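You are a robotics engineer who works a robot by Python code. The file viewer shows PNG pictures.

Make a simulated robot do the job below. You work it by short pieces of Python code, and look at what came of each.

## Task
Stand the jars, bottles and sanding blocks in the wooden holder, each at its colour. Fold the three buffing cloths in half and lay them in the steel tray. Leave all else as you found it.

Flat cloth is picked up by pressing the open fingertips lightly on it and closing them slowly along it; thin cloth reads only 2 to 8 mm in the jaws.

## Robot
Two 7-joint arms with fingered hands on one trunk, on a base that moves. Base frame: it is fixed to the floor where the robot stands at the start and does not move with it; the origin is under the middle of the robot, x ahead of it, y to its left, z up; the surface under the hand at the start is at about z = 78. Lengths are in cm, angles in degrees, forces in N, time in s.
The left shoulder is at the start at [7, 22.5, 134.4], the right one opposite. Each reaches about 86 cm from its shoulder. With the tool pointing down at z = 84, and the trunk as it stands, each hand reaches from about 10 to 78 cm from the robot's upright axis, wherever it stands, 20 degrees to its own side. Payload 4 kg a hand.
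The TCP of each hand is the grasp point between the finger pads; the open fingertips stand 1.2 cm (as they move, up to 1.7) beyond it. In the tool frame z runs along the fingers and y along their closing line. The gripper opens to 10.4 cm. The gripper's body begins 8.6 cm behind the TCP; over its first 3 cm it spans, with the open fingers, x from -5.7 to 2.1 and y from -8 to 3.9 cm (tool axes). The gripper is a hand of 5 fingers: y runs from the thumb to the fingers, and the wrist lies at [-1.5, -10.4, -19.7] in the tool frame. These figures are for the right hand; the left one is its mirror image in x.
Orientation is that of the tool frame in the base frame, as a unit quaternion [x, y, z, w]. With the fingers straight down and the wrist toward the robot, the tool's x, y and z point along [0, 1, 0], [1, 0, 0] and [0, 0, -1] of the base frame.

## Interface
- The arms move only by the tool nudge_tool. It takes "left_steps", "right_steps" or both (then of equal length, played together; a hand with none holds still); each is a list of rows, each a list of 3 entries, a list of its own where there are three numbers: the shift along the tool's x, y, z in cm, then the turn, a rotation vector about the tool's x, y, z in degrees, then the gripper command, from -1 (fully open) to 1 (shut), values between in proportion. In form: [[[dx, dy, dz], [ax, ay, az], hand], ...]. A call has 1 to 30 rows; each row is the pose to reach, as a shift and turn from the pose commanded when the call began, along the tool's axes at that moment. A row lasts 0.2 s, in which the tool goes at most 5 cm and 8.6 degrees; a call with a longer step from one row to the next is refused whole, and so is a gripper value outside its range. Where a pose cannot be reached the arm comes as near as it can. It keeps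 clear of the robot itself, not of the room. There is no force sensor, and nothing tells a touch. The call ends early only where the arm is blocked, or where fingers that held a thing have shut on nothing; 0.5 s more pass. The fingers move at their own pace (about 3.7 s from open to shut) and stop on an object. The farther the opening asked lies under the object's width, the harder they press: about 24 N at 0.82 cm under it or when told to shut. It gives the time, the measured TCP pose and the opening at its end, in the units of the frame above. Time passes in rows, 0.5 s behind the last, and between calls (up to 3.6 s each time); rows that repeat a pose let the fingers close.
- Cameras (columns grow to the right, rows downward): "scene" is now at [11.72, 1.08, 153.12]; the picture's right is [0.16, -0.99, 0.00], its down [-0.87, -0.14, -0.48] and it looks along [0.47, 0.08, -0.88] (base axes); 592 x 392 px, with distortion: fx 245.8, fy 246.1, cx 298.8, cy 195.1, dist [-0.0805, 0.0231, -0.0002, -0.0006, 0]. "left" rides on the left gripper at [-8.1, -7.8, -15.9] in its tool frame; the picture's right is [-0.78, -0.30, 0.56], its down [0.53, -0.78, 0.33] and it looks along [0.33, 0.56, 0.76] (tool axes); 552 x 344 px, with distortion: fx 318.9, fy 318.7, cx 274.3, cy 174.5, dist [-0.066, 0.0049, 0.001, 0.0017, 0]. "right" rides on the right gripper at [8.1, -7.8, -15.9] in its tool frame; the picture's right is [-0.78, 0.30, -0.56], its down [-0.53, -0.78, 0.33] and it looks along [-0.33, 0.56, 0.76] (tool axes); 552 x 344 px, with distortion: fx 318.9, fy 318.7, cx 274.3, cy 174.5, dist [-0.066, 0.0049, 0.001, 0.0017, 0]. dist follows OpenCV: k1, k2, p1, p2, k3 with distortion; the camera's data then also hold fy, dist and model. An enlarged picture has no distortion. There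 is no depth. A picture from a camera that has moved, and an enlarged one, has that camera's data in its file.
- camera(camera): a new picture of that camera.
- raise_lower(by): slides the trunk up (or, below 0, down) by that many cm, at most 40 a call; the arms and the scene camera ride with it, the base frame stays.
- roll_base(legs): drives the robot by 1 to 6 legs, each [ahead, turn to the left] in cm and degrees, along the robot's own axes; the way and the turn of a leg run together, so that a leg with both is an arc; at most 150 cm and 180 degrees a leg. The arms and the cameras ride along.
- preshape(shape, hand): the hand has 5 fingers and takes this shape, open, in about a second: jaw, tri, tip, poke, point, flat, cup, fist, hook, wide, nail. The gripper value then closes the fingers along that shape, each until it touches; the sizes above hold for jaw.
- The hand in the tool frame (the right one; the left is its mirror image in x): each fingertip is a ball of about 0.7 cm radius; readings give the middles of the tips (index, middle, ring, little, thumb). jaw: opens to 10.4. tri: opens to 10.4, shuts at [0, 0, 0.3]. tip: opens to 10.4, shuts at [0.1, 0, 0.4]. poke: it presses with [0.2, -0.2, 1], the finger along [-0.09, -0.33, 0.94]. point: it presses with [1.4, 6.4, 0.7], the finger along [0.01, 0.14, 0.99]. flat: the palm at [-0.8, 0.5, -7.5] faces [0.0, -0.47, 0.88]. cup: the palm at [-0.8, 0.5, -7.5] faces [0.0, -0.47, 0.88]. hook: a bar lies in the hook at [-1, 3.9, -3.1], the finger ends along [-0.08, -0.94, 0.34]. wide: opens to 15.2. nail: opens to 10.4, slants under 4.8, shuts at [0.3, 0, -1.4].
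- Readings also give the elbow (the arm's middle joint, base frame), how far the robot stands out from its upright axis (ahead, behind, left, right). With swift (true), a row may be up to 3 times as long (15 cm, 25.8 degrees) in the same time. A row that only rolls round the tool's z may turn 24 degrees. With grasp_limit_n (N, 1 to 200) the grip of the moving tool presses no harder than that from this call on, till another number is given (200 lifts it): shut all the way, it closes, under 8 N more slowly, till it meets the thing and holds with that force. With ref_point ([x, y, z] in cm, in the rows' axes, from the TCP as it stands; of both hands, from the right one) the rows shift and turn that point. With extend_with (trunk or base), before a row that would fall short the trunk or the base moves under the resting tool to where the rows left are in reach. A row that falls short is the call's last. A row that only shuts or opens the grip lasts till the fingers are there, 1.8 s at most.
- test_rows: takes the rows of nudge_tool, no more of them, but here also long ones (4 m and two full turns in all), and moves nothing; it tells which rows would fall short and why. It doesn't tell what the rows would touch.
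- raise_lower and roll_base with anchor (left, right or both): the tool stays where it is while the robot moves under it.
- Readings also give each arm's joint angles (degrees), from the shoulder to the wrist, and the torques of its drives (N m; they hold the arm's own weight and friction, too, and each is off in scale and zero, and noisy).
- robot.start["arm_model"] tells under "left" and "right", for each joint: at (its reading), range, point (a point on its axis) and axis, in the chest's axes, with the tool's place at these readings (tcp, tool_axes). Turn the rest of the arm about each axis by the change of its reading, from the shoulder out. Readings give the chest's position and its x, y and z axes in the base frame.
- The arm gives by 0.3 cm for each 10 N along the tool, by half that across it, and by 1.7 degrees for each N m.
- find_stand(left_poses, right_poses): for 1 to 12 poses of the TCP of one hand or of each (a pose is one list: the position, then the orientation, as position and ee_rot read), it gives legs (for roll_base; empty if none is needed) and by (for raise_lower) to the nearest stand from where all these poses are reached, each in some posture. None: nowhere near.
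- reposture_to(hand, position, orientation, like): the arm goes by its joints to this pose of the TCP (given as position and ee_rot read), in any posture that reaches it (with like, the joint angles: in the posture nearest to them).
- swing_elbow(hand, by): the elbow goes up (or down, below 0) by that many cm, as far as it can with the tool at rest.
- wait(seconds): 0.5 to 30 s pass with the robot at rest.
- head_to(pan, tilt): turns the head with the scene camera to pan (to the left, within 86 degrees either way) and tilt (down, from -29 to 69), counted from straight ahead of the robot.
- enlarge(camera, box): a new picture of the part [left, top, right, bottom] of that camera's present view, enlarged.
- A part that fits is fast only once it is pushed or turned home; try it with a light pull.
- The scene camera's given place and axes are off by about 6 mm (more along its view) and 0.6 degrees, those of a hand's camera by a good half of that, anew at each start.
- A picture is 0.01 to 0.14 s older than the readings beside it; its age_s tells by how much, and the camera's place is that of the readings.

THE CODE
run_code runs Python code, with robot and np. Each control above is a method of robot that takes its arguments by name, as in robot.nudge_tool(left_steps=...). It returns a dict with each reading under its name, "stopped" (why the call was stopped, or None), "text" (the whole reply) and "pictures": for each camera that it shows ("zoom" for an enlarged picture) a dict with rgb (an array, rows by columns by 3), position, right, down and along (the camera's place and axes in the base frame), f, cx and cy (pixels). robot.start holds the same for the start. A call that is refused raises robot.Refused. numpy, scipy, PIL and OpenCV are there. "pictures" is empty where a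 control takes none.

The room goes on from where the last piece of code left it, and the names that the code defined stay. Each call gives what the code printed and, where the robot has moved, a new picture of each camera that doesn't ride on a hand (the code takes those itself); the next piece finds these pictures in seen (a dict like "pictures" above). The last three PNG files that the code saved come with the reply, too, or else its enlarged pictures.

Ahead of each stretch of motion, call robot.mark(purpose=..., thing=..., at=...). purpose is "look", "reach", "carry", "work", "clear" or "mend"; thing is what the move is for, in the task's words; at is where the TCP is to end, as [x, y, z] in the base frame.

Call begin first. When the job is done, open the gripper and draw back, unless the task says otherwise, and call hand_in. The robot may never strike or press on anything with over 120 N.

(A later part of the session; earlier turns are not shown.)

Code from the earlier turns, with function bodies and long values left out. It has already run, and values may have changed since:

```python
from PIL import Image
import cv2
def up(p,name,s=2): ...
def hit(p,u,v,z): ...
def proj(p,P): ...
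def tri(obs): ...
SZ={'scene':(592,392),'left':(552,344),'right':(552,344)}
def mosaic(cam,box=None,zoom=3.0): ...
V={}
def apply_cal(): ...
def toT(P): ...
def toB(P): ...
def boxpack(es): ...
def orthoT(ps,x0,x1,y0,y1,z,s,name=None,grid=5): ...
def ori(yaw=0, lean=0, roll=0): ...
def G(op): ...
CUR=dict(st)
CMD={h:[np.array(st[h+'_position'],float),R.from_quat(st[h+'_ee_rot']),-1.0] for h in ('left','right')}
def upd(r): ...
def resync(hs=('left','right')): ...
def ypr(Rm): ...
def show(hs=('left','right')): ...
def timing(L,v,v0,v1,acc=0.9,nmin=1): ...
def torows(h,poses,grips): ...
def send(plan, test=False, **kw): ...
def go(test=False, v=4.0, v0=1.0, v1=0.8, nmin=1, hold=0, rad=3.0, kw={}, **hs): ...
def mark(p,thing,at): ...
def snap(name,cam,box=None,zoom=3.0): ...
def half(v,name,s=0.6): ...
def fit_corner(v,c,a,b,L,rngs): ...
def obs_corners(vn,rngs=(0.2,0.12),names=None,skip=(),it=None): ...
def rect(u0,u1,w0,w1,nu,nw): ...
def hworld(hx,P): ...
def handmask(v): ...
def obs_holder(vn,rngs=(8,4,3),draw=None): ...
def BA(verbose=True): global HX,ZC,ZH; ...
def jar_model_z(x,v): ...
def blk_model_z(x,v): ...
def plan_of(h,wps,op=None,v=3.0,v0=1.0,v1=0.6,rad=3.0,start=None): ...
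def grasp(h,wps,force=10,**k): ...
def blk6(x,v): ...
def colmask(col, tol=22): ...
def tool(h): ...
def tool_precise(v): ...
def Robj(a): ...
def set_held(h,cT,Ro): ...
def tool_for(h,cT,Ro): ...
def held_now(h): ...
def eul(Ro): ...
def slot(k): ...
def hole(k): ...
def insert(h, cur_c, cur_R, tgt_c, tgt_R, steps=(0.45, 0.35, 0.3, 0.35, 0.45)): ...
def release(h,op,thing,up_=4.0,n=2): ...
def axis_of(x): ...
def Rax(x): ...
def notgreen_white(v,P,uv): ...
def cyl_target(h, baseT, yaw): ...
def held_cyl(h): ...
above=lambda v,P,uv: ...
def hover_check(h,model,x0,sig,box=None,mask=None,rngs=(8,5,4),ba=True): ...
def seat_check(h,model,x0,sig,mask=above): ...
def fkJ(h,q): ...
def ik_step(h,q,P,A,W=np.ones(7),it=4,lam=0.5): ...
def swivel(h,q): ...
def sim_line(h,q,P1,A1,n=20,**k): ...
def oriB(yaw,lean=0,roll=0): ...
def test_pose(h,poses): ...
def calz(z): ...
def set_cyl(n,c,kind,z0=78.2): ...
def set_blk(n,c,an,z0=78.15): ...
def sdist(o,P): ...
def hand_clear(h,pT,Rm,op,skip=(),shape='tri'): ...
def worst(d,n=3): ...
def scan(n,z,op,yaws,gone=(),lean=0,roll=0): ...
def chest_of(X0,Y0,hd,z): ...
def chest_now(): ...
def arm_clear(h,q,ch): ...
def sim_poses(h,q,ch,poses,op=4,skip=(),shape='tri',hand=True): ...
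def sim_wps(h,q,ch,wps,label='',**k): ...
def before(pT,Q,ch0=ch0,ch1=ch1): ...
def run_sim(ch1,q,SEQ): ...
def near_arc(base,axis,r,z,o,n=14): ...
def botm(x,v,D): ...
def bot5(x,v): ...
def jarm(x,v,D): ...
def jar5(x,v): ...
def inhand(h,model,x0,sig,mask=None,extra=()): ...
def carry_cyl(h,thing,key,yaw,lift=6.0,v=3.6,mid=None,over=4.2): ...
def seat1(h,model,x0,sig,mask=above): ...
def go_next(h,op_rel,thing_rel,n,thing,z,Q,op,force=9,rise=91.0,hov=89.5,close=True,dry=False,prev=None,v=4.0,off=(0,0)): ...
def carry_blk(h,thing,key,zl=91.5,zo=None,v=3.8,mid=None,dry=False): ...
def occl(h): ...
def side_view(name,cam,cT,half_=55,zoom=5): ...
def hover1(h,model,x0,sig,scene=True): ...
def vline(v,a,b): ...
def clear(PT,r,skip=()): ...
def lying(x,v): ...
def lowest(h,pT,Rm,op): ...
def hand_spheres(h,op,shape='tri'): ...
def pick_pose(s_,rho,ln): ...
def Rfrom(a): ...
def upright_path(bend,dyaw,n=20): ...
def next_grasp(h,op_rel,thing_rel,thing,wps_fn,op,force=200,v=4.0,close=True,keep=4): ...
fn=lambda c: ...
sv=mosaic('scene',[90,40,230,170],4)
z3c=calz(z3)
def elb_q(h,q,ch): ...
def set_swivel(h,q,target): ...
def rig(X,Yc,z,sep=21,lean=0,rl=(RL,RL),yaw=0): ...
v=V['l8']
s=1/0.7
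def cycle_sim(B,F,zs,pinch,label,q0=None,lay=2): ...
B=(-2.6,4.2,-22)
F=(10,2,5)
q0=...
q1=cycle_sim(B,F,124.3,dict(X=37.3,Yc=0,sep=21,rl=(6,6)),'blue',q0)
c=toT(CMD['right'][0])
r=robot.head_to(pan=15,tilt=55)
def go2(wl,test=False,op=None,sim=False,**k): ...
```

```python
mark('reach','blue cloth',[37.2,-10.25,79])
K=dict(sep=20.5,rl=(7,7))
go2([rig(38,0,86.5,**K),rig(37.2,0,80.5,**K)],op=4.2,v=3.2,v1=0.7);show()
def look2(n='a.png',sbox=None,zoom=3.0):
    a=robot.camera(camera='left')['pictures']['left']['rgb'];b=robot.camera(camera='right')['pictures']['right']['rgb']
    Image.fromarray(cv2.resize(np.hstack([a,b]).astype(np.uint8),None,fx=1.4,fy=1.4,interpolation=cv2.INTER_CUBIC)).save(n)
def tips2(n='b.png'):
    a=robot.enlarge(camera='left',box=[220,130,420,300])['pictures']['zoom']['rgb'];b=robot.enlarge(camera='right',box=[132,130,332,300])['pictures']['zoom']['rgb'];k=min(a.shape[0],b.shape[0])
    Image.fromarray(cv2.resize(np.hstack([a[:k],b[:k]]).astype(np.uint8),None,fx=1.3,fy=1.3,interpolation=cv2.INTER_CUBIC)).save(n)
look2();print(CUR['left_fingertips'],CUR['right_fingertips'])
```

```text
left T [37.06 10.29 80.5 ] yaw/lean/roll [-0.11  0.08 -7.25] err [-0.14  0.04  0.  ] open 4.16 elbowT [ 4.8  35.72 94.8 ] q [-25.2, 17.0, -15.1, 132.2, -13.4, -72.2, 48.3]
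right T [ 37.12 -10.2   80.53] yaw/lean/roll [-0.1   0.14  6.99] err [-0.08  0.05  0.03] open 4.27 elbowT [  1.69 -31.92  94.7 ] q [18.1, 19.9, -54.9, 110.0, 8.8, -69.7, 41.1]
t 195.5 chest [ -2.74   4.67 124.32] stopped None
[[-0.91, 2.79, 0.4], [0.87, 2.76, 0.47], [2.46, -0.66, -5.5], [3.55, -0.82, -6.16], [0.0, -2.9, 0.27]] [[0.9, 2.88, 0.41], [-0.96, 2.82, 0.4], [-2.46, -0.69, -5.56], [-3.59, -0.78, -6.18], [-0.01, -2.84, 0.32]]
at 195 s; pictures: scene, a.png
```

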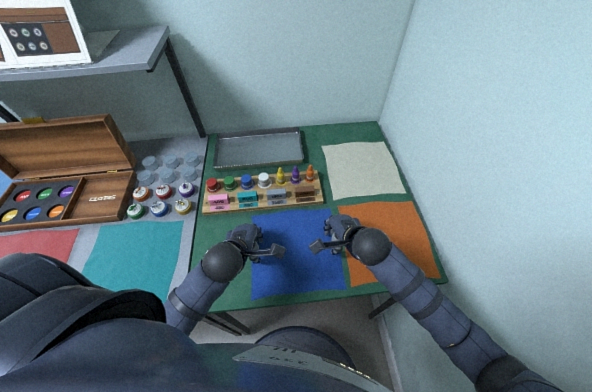

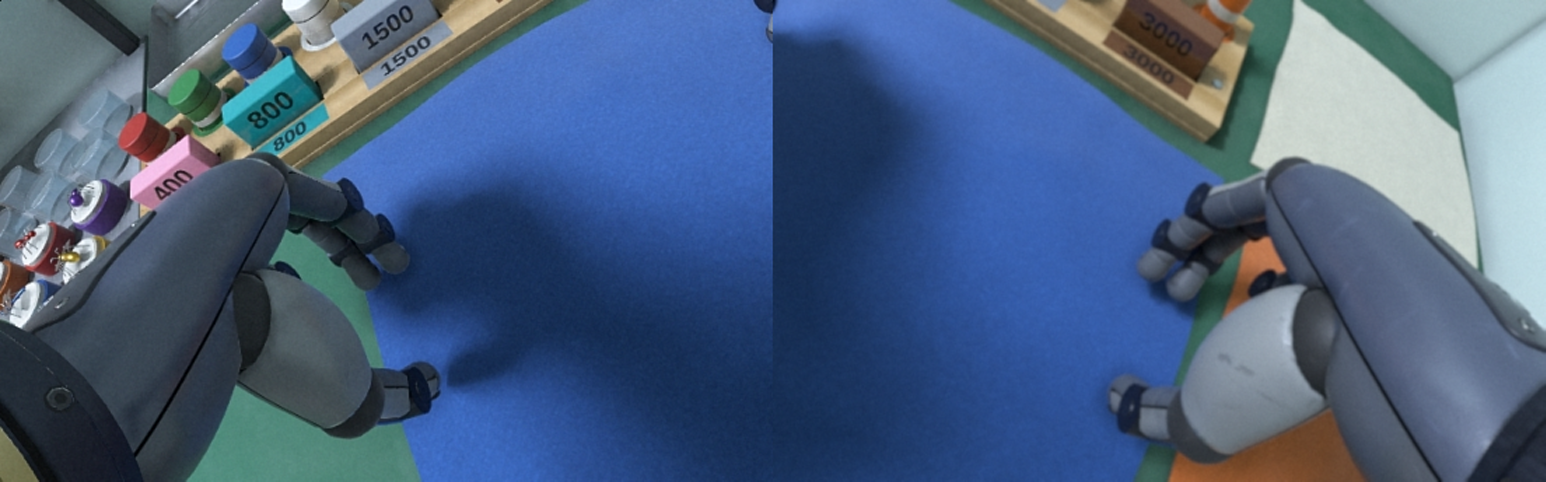

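```python
mark('reach','blue cloth',[37.2,-10.25,78.95])
go2([rig(37.3,0,78.95,lean=1,**K)],v=0.6,v0=0.6,v1=0.35);show();print(CUR['left_fingertips'],CUR['right_fingertips']);print(CUR['left_joint torques'],CUR['right_joint torques']);tips2()
```

```text
left T [37.19 10.26 79.3 ] yaw/lean/roll [ 0.07  1.12 -7.43] err [-0.11  0.01  0.35] open 4.21 elbowT [ 4.27 35.61 94.9 ] q [-26.0, 16.4, -15.2, 129.9, -15.2, -68.7, 49.5]
right T [ 37.27 -10.19  79.26] yaw/lean/roll [-0.03  1.35  6.8 ] err [-0.03  0.06  0.31] open 4.29 elbowT [  1.14 -31.62  94.5 ] q [17.0, 19.9, -55.3, 108.1, 6.9, -66.4, 41.3]
t 196.7 chest [ -2.83   4.69 124.34] stopped None
[[-0.91, 2.79, 0.4], [0.87, 2.76, 0.47], [2.46, -0.66, -5.5], [3.55, -0.82, -6.16], [0.0, -2.9, 0.27]] [[0.9, 2.88, 0.41], [-0.81, 2.72, 0.28], [-2.46, -0.69, -5.56], [-3.59, -0.78, -6.18], [-0.01, -2.84, 0.32]]
[0.19, 2.79, 1.75, 5.17, -0.11, 0.19, -0.28] [7.52, -0.08, 2.02, 3.29, -0.08, 0.08, -0.08]
at 197 s; pictures: scene, b.png
```

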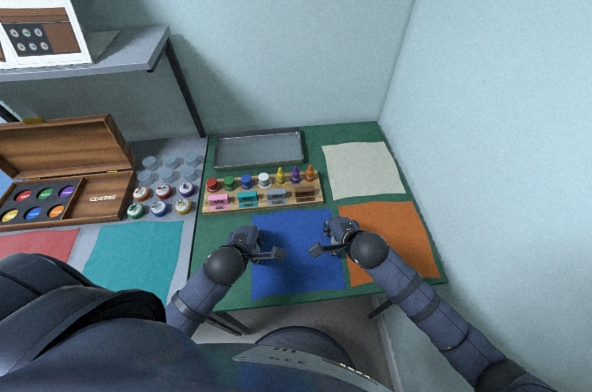

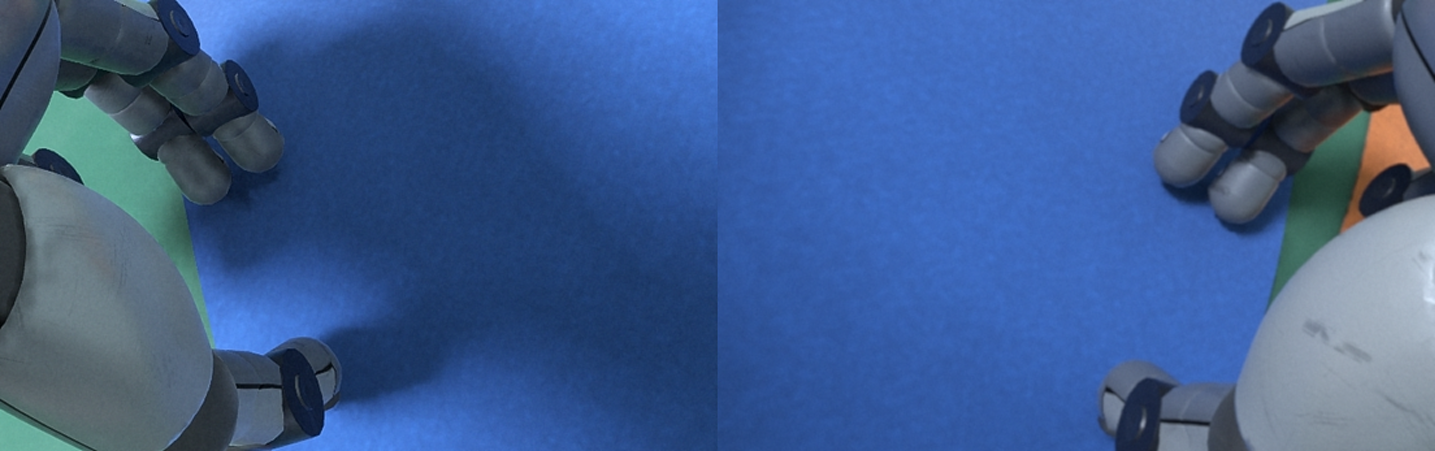

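```python
def pinch_rows(pose,ops=(3.8,3.4,3.0,2.6,2.2,1.8,1.4,0.0,0.0)):
    return [(toB(pose[0]),pose[1])]*len(ops),[G(o) for o in ops]
mark('work','blue cloth',[37.3,-10.25,79.1])
ps=rig(37.3,0,79.08,lean=1.3,**K)
r=send({h:pinch_rows(ps[h]) for h in ps});show();print(CUR['left_fingertips'],CUR['right_fingertips']);look2();tips2()
z=robot.enlarge(camera='scene',box=[210,190,400,320])['pictures']['zoom'];up(z,'c.png')
```

```text
left T [37.21 10.23 79.35] yaw/lean/roll [ 0.06  1.4  -7.05] err [-0.09 -0.02  0.27] open 0.0 elbowT [ 4.15 35.53 94.9 ] q [-26.0, 16.3, -15.5, 130.0, -15.9, -68.7, 49.5]
right T [ 37.24 -10.11  79.19] yaw/lean/roll [-0.02  1.44  6.87] err [-0.06  0.14  0.11] open 0.3 elbowT [  1.14 -31.62  94.4 ] q [16.9, 19.9, -55.3, 108.2, 6.7, -66.2, 41.3]
t 201.9 chest [ -2.8    4.71 124.32] stopped None
[[-0.77, 0.2, 0.3], [0.94, 0.83, 0.45], [2.55, -0.7, -6.2], [3.65, -0.87, -6.82], [0.01, -0.36, 0.31]] [[0.83, 0.55, 0.32], [-1.4, 0.57, 0.21], [-2.49, -0.38, -6.49], [-3.72, -0.56, -7.01], [-0.11, -0.11, 0.03]]
at 202 s; pictures: scene, a.png, b.png, c.png
```

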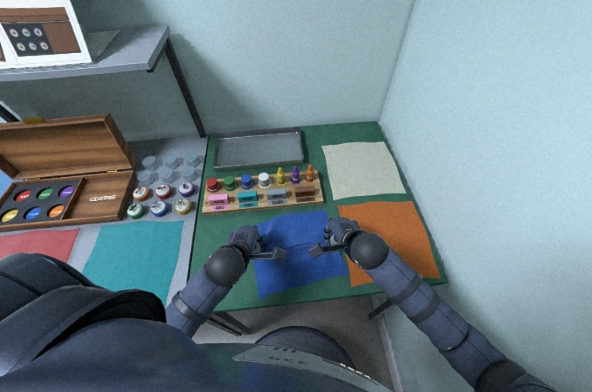

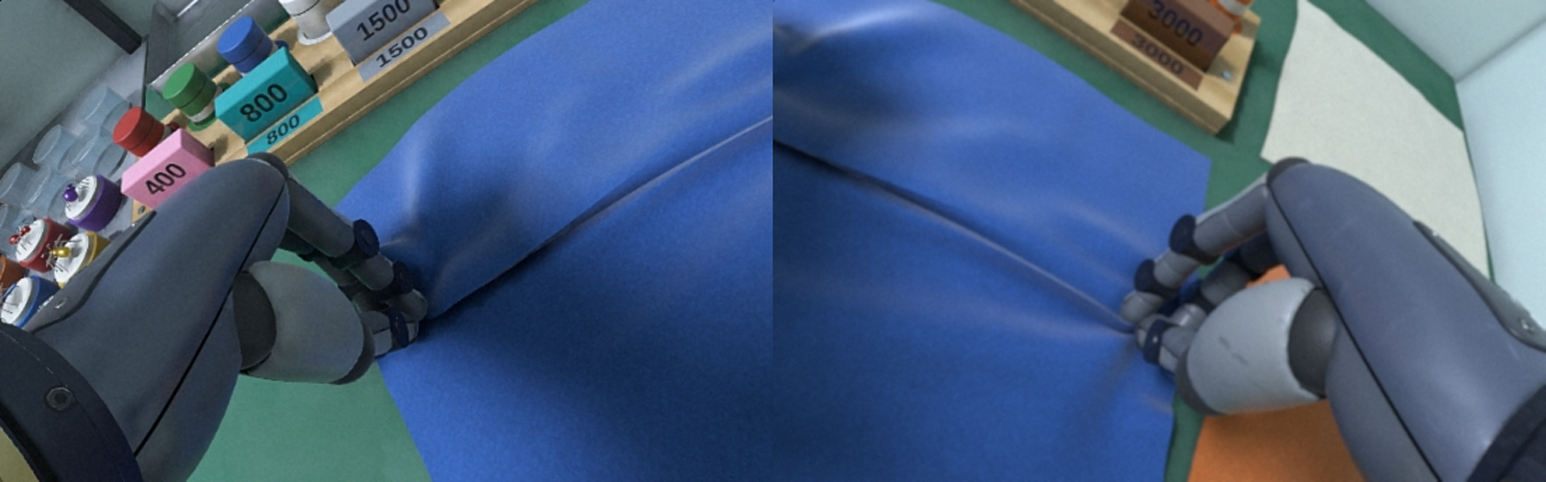

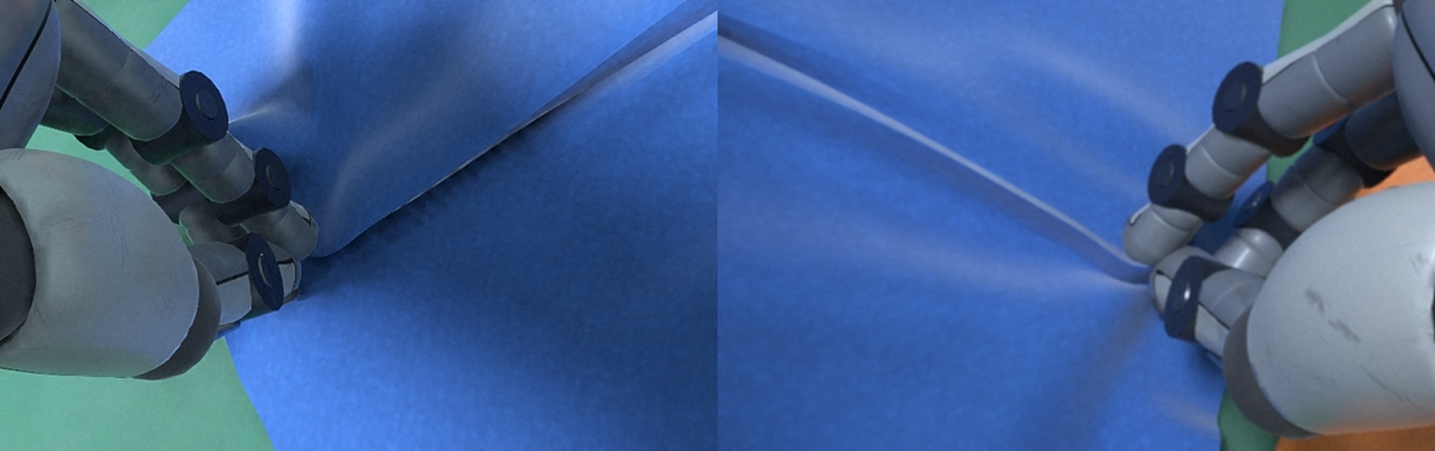

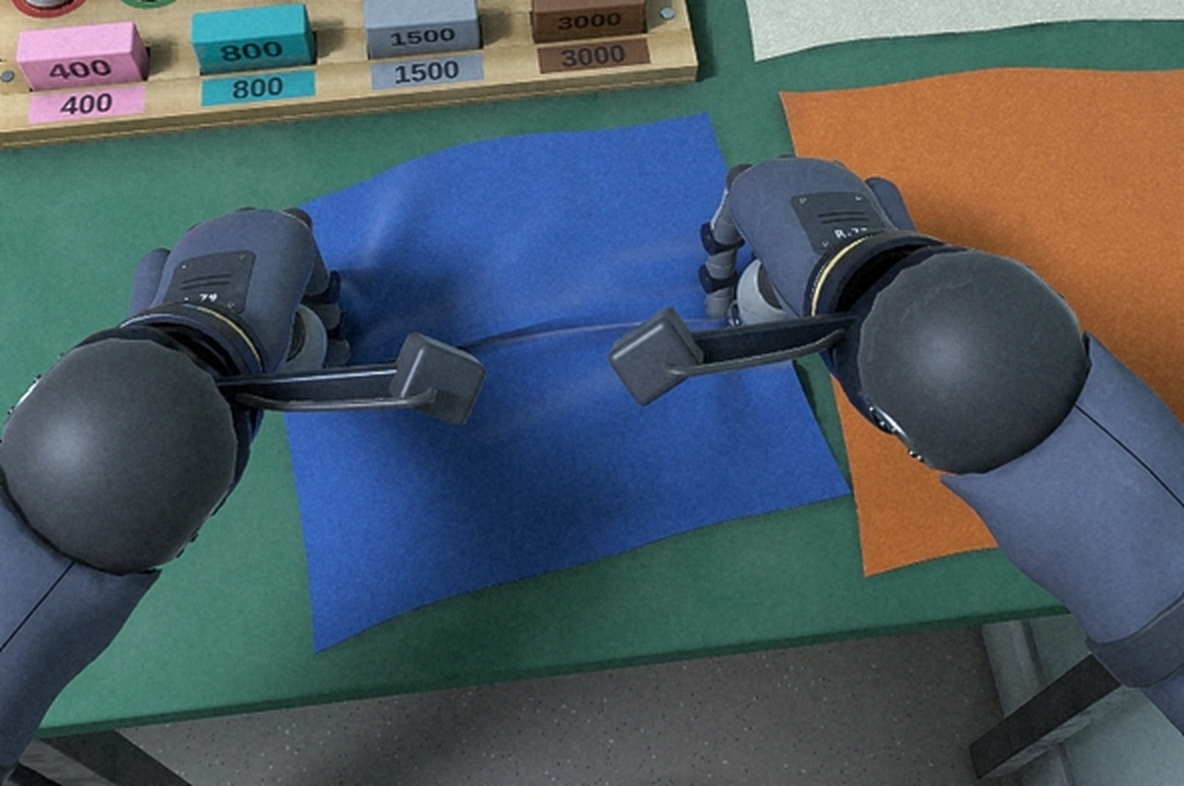

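```python
def topview(name,x0,x1,y0,y1,z=78.15,s=24,cam='scene',zoom=4.5,grid=2):
    p=robot.camera(camera=cam)['pictures'][cam];uv=proj(p,toB([[x0,y0,z],[x0,y1,z],[x1,y0,z],[x1,y1,z]]));W,H=SZ[cam]
    b=[max(0,uv[:,0].min()-6),max(0,uv[:,1].min()-6),min(W,uv[:,0].max()+6),min(H,uv[:,1].max()+6)]
    V['tv']=mosaic(cam,b,zoom);apply_cal();return orthoT([V['tv']],x0,x1,y0,y1,z,s,name,grid=grid)
topview('a.png',22,53,-17,17)
mark('work','blue cloth',[39,-10.25,92])
go2([rig(37.3,0,82,lean=1.3,**K)],v=0.8,v0=0.4,v1=0.7);show();look2('b.png')
z=robot.enlarge(camera='scene',box=[210,190,400,320])['pictures']['zoom'];up(z,'c.png')
```

```text
left T [37.25 10.22 82.01] yaw/lean/roll [ 0.14  1.32 -6.96] err [-0.05 -0.03  0.01] open 0.0 elbowT [ 4.99 35.68 94.8 ] q [-24.8, 16.9, -15.6, 134.4, -14.8, -74.3, 48.4]
right T [ 37.26 -10.26  82.03] yaw/lean/roll [-0.03  1.35  6.8 ] err [-0.04 -0.01  0.03] open 0.27 elbowT [  1.79 -31.94  94.7 ] q [18.3, 19.9, -54.3, 112.2, 8.4, -71.2, 40.9]
t 203.5 chest [ -2.72   4.68 124.36] stopped None
at 204 s; pictures: scene, a.png, b.png, c.png
```

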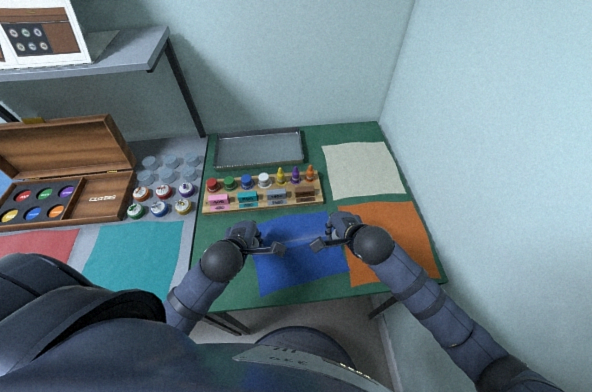

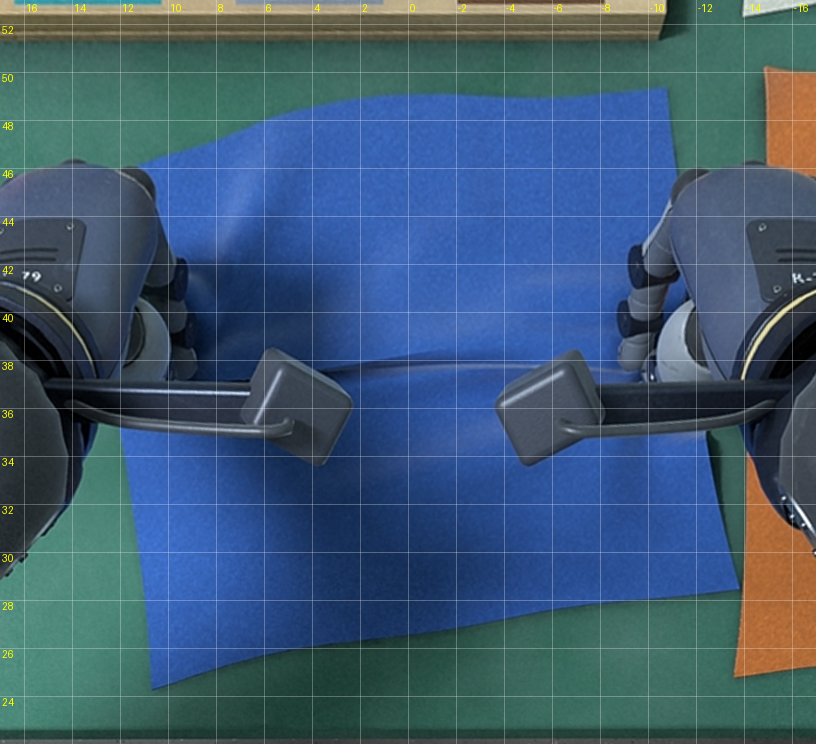

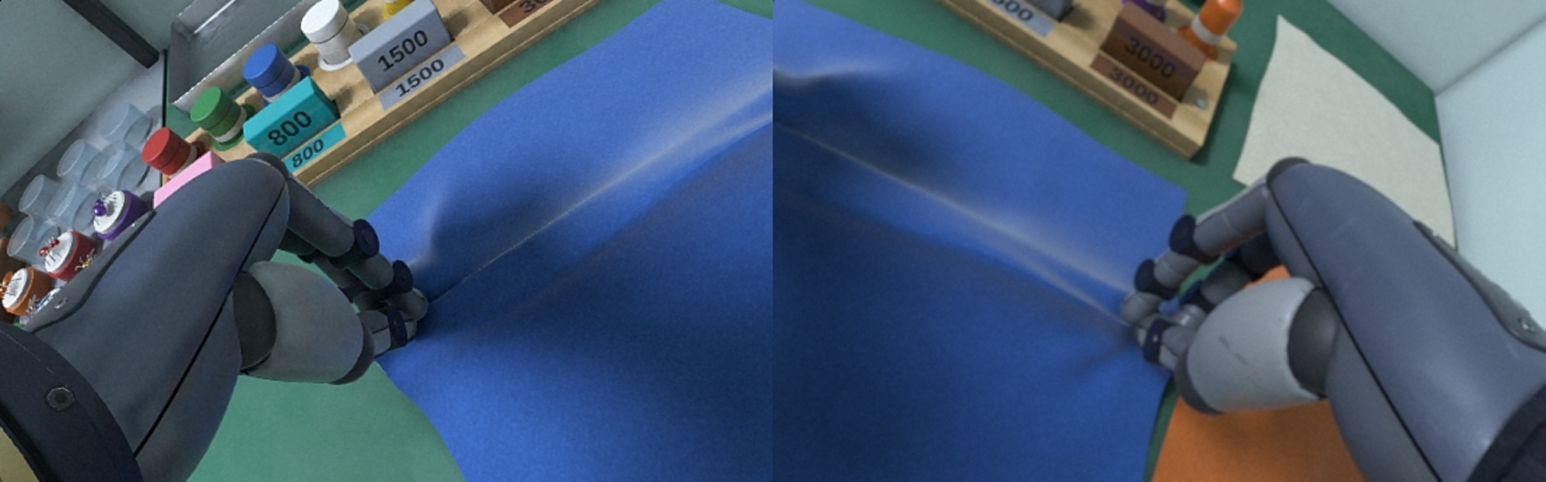

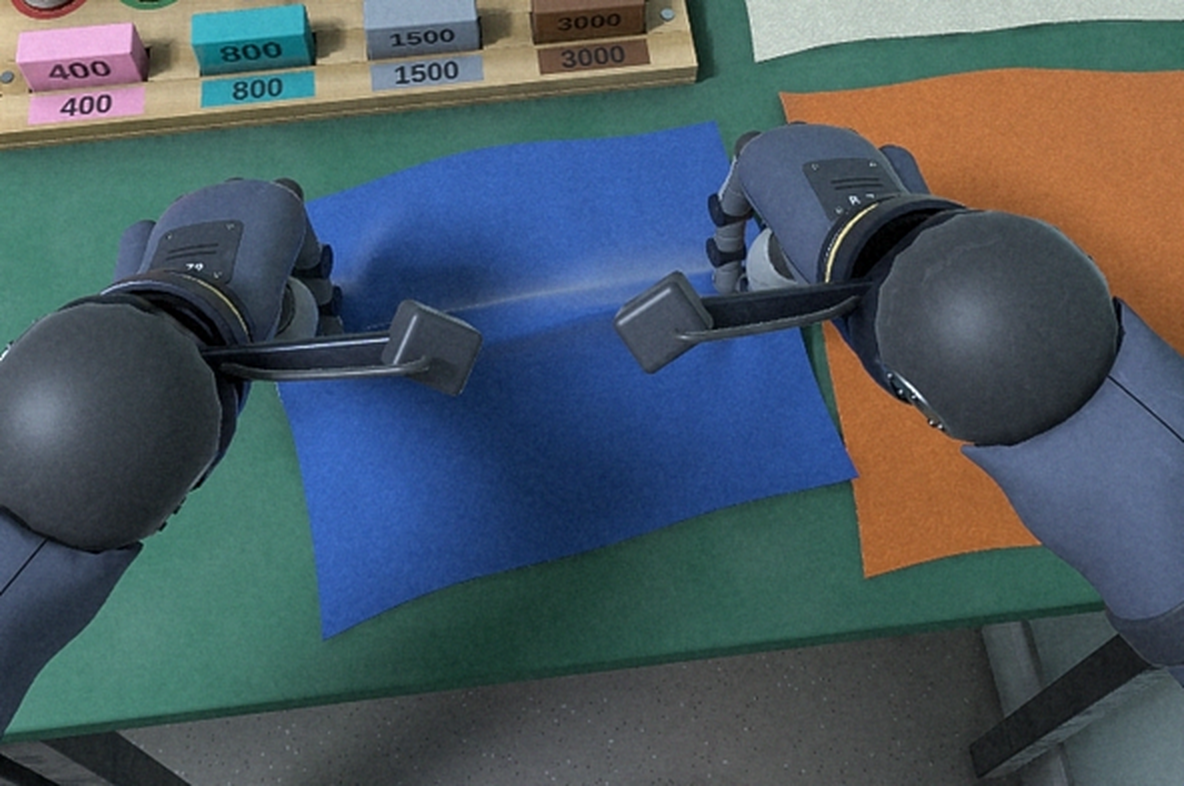

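```python
mark('mend','blue cloth',[37.3,-10.25,79.2])
ps=rig(37.3,0,79.2,lean=0.8,**K);plan={}
for h in ps:
    p,g=plan_of(h,[ps[h]],v=0.9,v0=0.7,v1=0.4);p2,g2=pinch_rows(ps[h],(1.4,2.0,2.6,3.2,3.8,4.4,5.0,5.6));plan[h]=(p+p2,g+g2)
n=min(len(plan[h][0]) for h in plan);plan={h:(plan[h][0][-n:],plan[h][1][-n:]) for h in plan}
r=send(plan);show();print(CUR['left_fingertips'],CUR['right_fingertips']);topview('a.png',22,53,-17,17);look2('b.png')
```

```text
left T [37.22 10.27 79.32] yaw/lean/roll [ 0.16  0.99 -6.93] err [-0.08  0.02  0.12] open 4.94 elbowT [ 4.48 35.68 94.9 ] q [-25.7, 16.7, -15.6, 129.9, -15.4, -69.3, 49.7]
right T [ 37.22 -10.18  79.34] yaw/lean/roll [-0.05  0.95  6.92] err [-0.08  0.07  0.14] open 5.83 elbowT [  1.16 -31.52  94.4 ] q [16.8, 19.7, -54.9, 108.3, 7.1, -66.9, 40.8]
t 209.3 chest [ -2.79   4.68 124.36] stopped None
[[-0.83, 2.97, 0.42], [0.79, 3.3, 0.42], [2.48, -0.72, -5.82], [3.6, -0.84, -6.38], [-0.09, -2.99, 0.31]] [[0.81, 3.51, 0.41], [-0.9, 3.71, 0.37], [-2.53, -0.74, -5.57], [-3.6, -0.79, -6.15], [-0.07, -3.84, 0.25]]
at 210 s; pictures: scene, a.png, b.png
```

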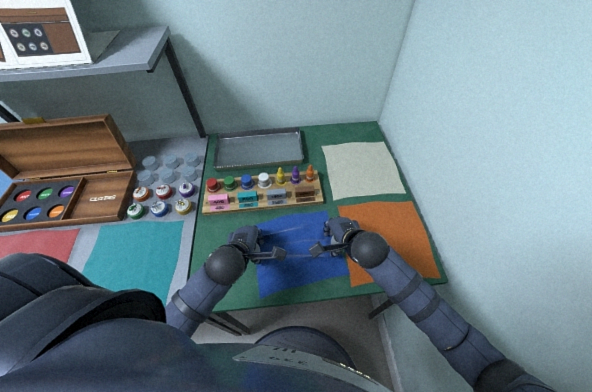

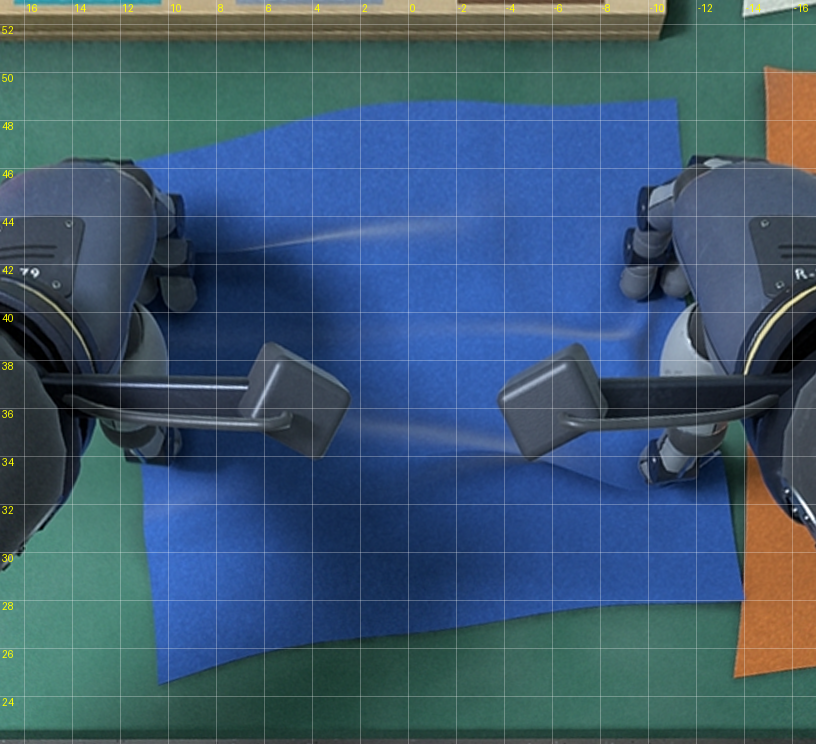

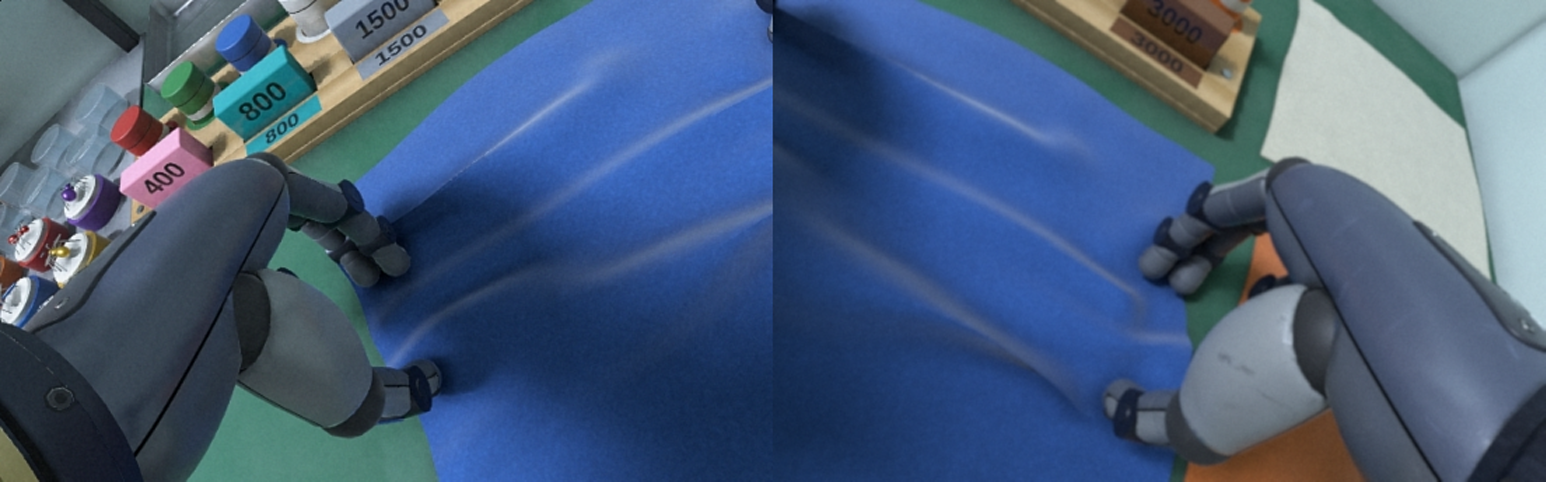

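```python
def P2(h,X,Y,z,lean,rl): return (np.array([X,Y,z],float),ori(0,lean,-rl if h=='left' else rl))
def sweep_rows(h,X,Y,z,lean,rl,ops,op0,k=0.5):
    # the hand backs by half the closing, so the thumb stays put
    ps=[];gs=[];last=op0
    for o in ops:
        eff=o if o>0 else max(last-0.56,-0.5);last=eff
        p,Q=P2(h,X-k*(op0-eff),Y,z,lean,rl);ps.append((toB(p),Q));gs.append(G(max(o,0)))
    return ps,gs
C={'left':(37.1,9.5),'right':(36.3,-9.5)};plan={}
for h,(X,Y) in C.items():
    c=toT(CMD[h][0]);pl=[(c+[0,0,0.5],CMD[h][1]),P2(h,(X+c[0])/2,(Y+c[1])/2,80.3,0.5,6)]+[P2(h,X,Y,z,0,5) for z in (80.4,80.3,80.0,79.7,79.4,79.15)]
    plan[h]=([(toB(p),Q) for p,Q in pl],[G(5.6)]+[G(3.5)]*7)
mark('mend','blue cloth',[36.3,-9.5,79.15]);send(plan);show();print(CUR['left_fingertips'],CUR['right_fingertips'])
mark('work','blue cloth',[34.3,-9.5,79.15])
send({h:sweep_rows(h,*C[h],79.15,0,5,(3.15,2.8,2.45,2.1,1.75),3.5) for h in C});show();print(CUR['left_fingertips'],CUR['right_fingertips']);topview('a.png',22,53,-17,17);tips2('b.png')
```

```text
STOPPED clock: 211.1
left_position: [34.72, 15.99, 80.25]
left_ee_rot: [0.642, 0.766, -0.027, 0.035]
left_opening: 3.46
left_shape: tri
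left_fingertips: [[-0.81, 2.35, 0.41], [0.89, 2.53, 0.39], [2.53, -0.73, -5.54], [3.57, -0.78, -6.25], [0.05, -2.61, 0.28]]
left_joint angles: [-23.5, 15.3, -17.5, 131.0, -16.9, -74.4, 47.7]
left_joint torques: [1.27, 2.35, 2.24, 7.56, -0.49, 0.71, -0.16]
left_elbow: [-1.2, 34.9, 94.3]
right_position: [37.36, -2.81, 80.24]
right_ee_rot: [0.641, 0.766, 0.03, -0.033]
right_opening: 3.27
right_shape: tri
right_fingertips: [[0.92, 2.39, 0.44], [-0.88, 2.5, 0.38], [-2.53, -0.74, -5.57], [-3.6, -0.79, -6.15], [0.09, -2.5, 0.35]]
right_joint angles: [16.6, 18.8, -55.8, 110.8, 5.1, -71.6, 41.2]
right_joint torques: [8.85, -1.78, 2.57, 5.03, -0.44, 0.68, -0.05]
right_elbow: [6.8, -30.3, 94.2]
left joints allow a turn about the tool's z of: [320.0, -40.0]
right joints allow a turn about the tool's z of: [60.0, -230.0]
trunk travel left (down, up): [-73.9, 20.1]
robot x, y, heading: [-3.65, 4.05, -12.0]
stands out: [48.0, 27.0, 37.0, 39.0]
chest position: [-3.54, 4.1, 124.36]
chest axes: [[0.9789, -0.2043, 0.0], [0.2043, 0.9789, 0.0001], [0.0, -0.0001, 1.0]]
head pan, tilt: [15.0, 55.1]
stopped in row 5 (right hand): the held thing left the tool; the commanded pose is now the measured one
left T [37.03  9.49 80.25] yaw/lean/roll [-0.29  0.21 -5.06] err [0. 0. 0.] open 3.46 elbowT [ 5.09 34.55 94.3 ] q [-23.5, 15.3, -17.5, 131.0, -16.9, -74.4, 47.7]
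right T [36.25 -9.48 80.24] yaw/lean/roll [-0.19  0.21  5.11] err [0. 0. 0.] open 3.27 elbowT [  1.25 -31.03  94.2 ] q [16.6, 18.8, -55.8, 110.8, 5.1, -71.6, 41.2]
t 211.1 chest [ -2.75   4.67 124.36] stopped stopped in row 5 (right hand): the held thing left the tool; the commanded pose is now the measured one
[[-0.81, 2.35, 0.41], [0.89, 2.53, 0.39], [2.53, -0.73, -5.54], [3.57, -0.78, -6.25], [0.05, -2.61, 0.28]] [[0.92, 2.39, 0.44], [-0.88, 2.5, 0.38], [-2.53, -0.74, -5.57], [-3.6, -0.79, -6.15], [0.09, -2.5, 0.35]]
left T [36.2   9.47 79.13] yaw/lean/roll [-0.29  0.21 -5.06] err [-0.02 -0.03 -0.02] open 1.81 elbowT [ 4.11 34.73 94.6 ] q [-25.3, 15.0, -18.0, 129.9, -18.5, -72.0, 48.8]
right T [35.48 -9.47 79.16] yaw/lean/roll [-0.19  0.21  5.11] err [0.05 0.03 0.01] open 1.22 elbowT [  0.32 -31.06  94.1 ] q [15.1, 19.5, -56.2, 110.6, 3.9, -69.9, 41.6]
t 212.6 chest [ -2.74   4.67 124.36] stopped None
[[-0.8, 1.2, 0.31], [0.82, 1.36, 0.17], [2.54, -0.69, -6.13], [3.6, -0.65, -6.76], [-0.06, -0.63, -0.09]] [[0.81, 1.28, 0.34], [-0.95, 0.97, 0.18], [-2.44, -0.72, -6.24], [-3.64, -0.79, -6.87], [0.22, -0.28, -0.11]]
at 213 s; pictures: scene, a.png, b.png
```

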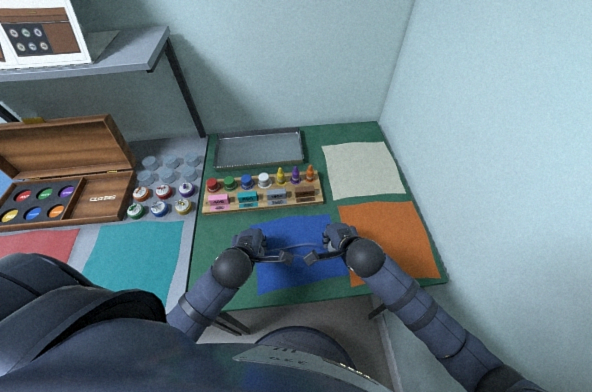

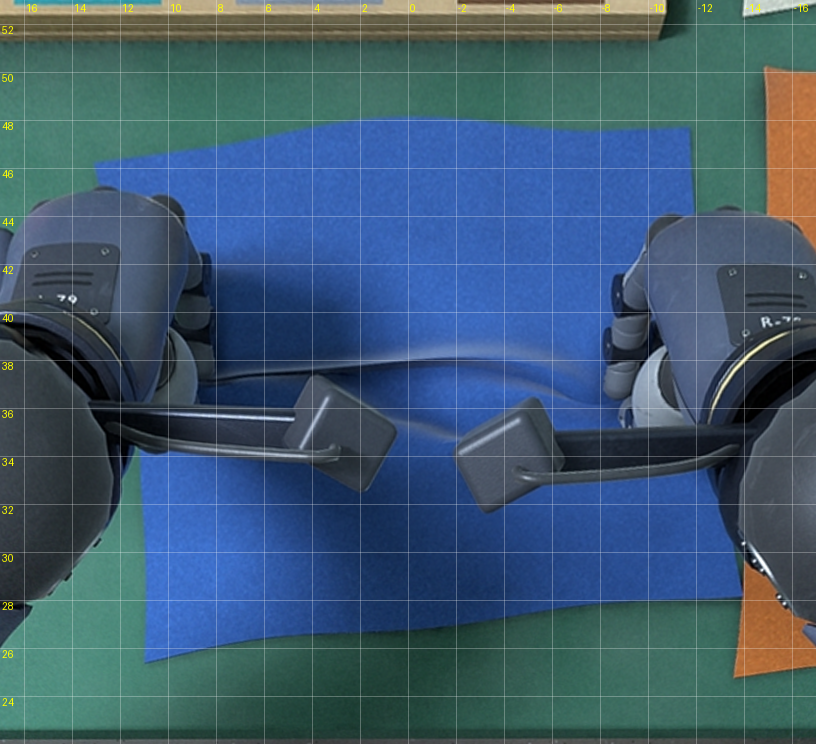

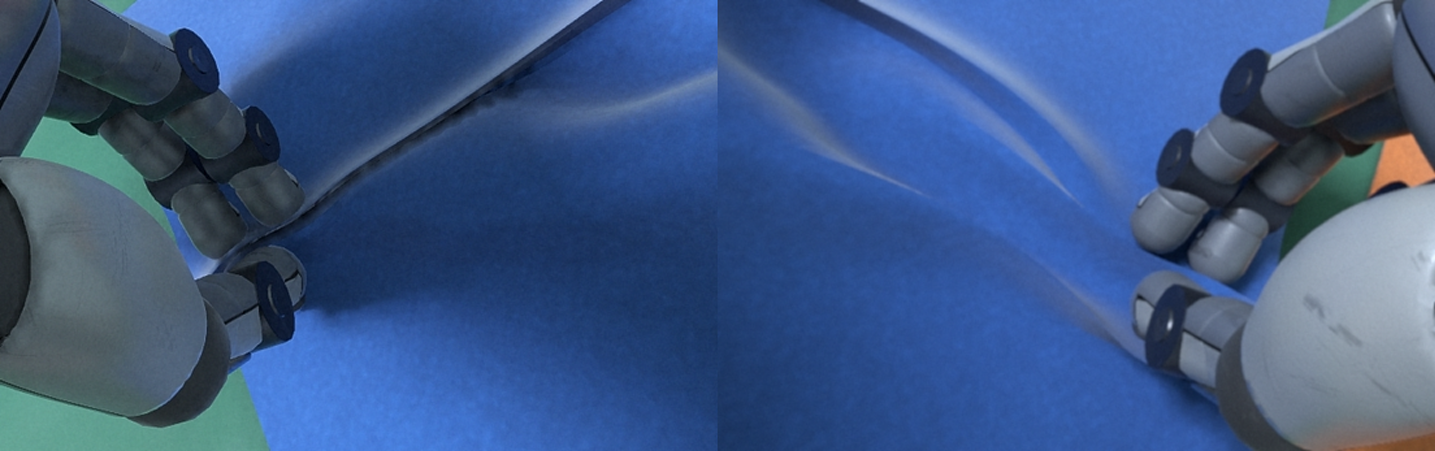

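```python
plan={}
for h in C:
    c=toT(CMD[h][0]);Q=CMD[h][1];plan[h]=([(toB(c+[-0.3,0,0]),Q)]+[(toB(c+[-0.6,0,0]),Q)]*3,[1.0]*4)
send(plan);show();print(CUR['left_fingertips'],CUR['right_fingertips'])
mark('work','blue cloth',[36.5,-9.5,84])
go(left=[P2('left',36.5,9.6,84,0,5)],right=[P2('right',36.5,-9.6,84,0,5)],v=1.0,v0=0.4,v1=0.7);show();topview('a.png',22,53,-17,17);look2('b.png')
```

```text
left T [35.65  9.45 79.19] yaw/lean/roll [-0.29  0.21 -5.06] err [ 0.02 -0.05  0.04] open 0.89 elbowT [ 3.61 34.82 94.7 ] q [-26.2, 14.8, -18.4, 130.5, -19.4, -71.8, 49.0]
right T [34.85 -9.44 79.16] yaw/lean/roll [-0.19  0.05  5.12] err [0.03 0.06 0.01] open 0.51 elbowT [ -0.2  -31.17  94.  ] q [14.3, 20.0, -56.3, 111.6, 3.5, -70.1, 41.8]
t 214.8 chest [ -2.74   4.68 124.36] stopped None
[[-0.81, 0.84, 0.38], [0.85, 0.96, 0.23], [2.54, -0.46, -6.49], [3.79, -0.49, -6.98], [-0.11, -0.53, 0.08]] [[0.67, 0.8, 0.28], [-0.8, 0.69, 0.24], [-2.59, -0.5, -6.53], [-3.7, -0.65, -7.04], [0.1, -0.31, 0.1]]
left T [36.52  9.55 84.  ] yaw/lean/roll [-0.29  0.21 -5.06] err [ 0.02 -0.05  0.  ] open 0.7 elbowT [ 5.28 33.9  94.  ] q [-22.6, 14.4, -17.2, 137.5, -16.3, -81.5, 44.7]
right T [36.51 -9.55 84.  ] yaw/lean/roll [-0.19  0.05  5.12] err [0.01 0.05 0.  ] open 0.51 elbowT [  2.56 -31.07  94.5 ] q [18.7, 17.9, -54.1, 115.4, 7.5, -78.1, 40.1]
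t 216.7 chest [ -2.74   4.67 124.36] stopped None
at 217 s; pictures: scene, a.png, b.png
```

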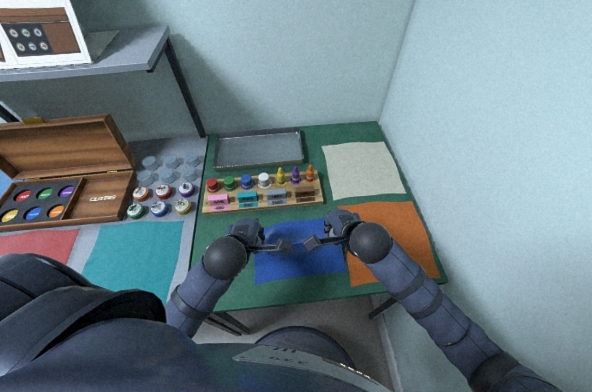

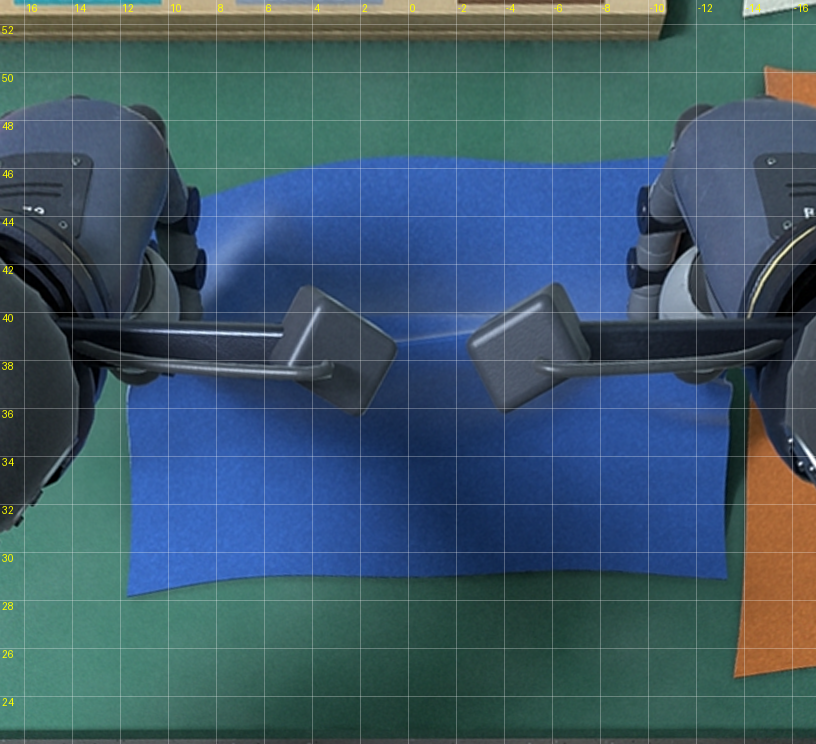

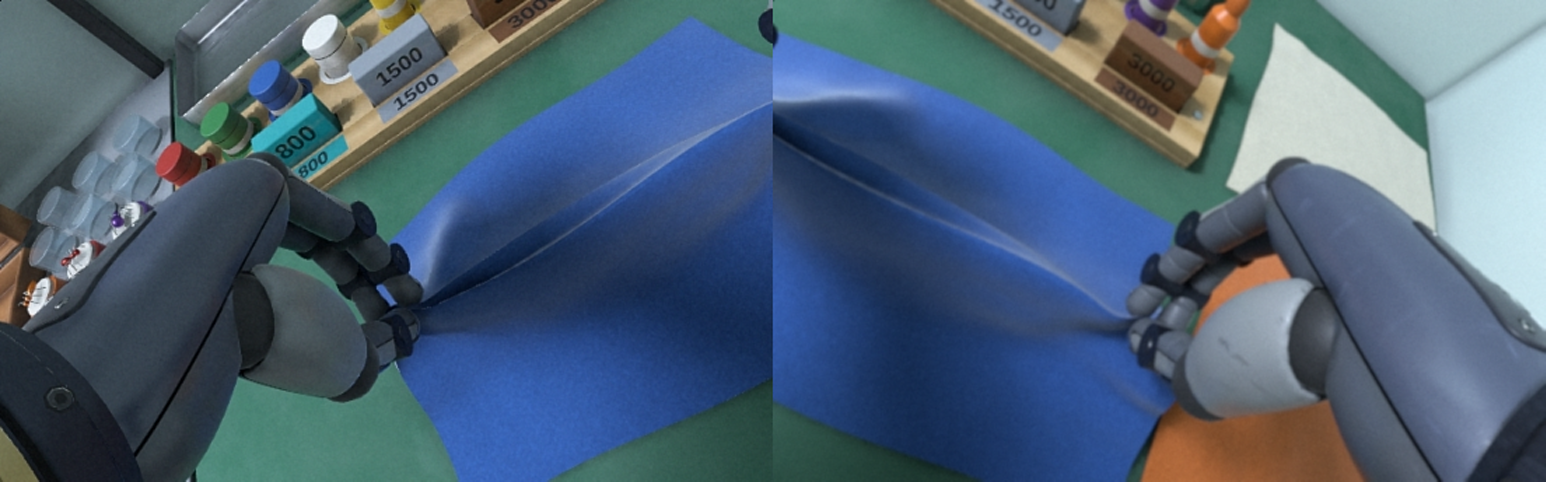

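```python
K=dict(sep=19.4,rl=(5,5))
wl=[rig(38,0,91,**K),rig(45,-1,99.5,**K)]
go2(wl,test=True,sim=True)
mark('work','blue cloth',[45,-10.7,99.5]);go2(wl,v=2.6,v0=0.8,v1=0.9);show();look2('b.png')
z=robot.enlarge(camera='scene',box=[190,130,420,290])['pictures']['zoom'];up(z,'a.png')
```

```text
right          elbow [ 15. -30. 100.] sw 32 reach 40.0 err 0.0 q [ 41.   7. -44. 110.  22. -97.  35.] | arm:rwall 5.4 arm:table 9.8 | holder 13.2 blk_brown 14.6
left           elbow [23. 25. 93.] sw 12 reach 27.0 err 1.1 q [  13.   10.   -9.  141.   -4. -115.   31.] | arm:table 7.2 arm:holder 24.8 | holder 13.1 blk_teal 14.4
10 rows: ['left hand would fall short: row 4, 5 (row 4: joint 4 at its end (1 is at the shoulder); short by 2.0 cm and 0.0 degrees; another posture of the arm reaches the last pose; with extend_with the robot looks for a place from which the rows are in reach)']
left T [38.16  9.55 89.83] yaw/lean/roll [-0.18 -0.28 -5.02] err [-6.84  0.85 -9.67] open 0.7 elbowT [ 9.75 31.66 92.6 ] q [-13.5, 13.6, -15.3, 143.8, -11.7, -96.0, 39.9]
right T [38.22 -9.77 90.46] yaw/lean/roll [-0.19  0.05  5.12] err [-6.78  0.93 -9.04] open 0.51 elbowT [  6.74 -31.02  95.9 ] q [25.9, 14.9, -51.4, 119.1, 13.0, -88.7, 39.5]
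t 217.9 chest [ -2.65   4.64 124.35] stopped None
at 218 s; pictures: scene, b.png, a.png
```

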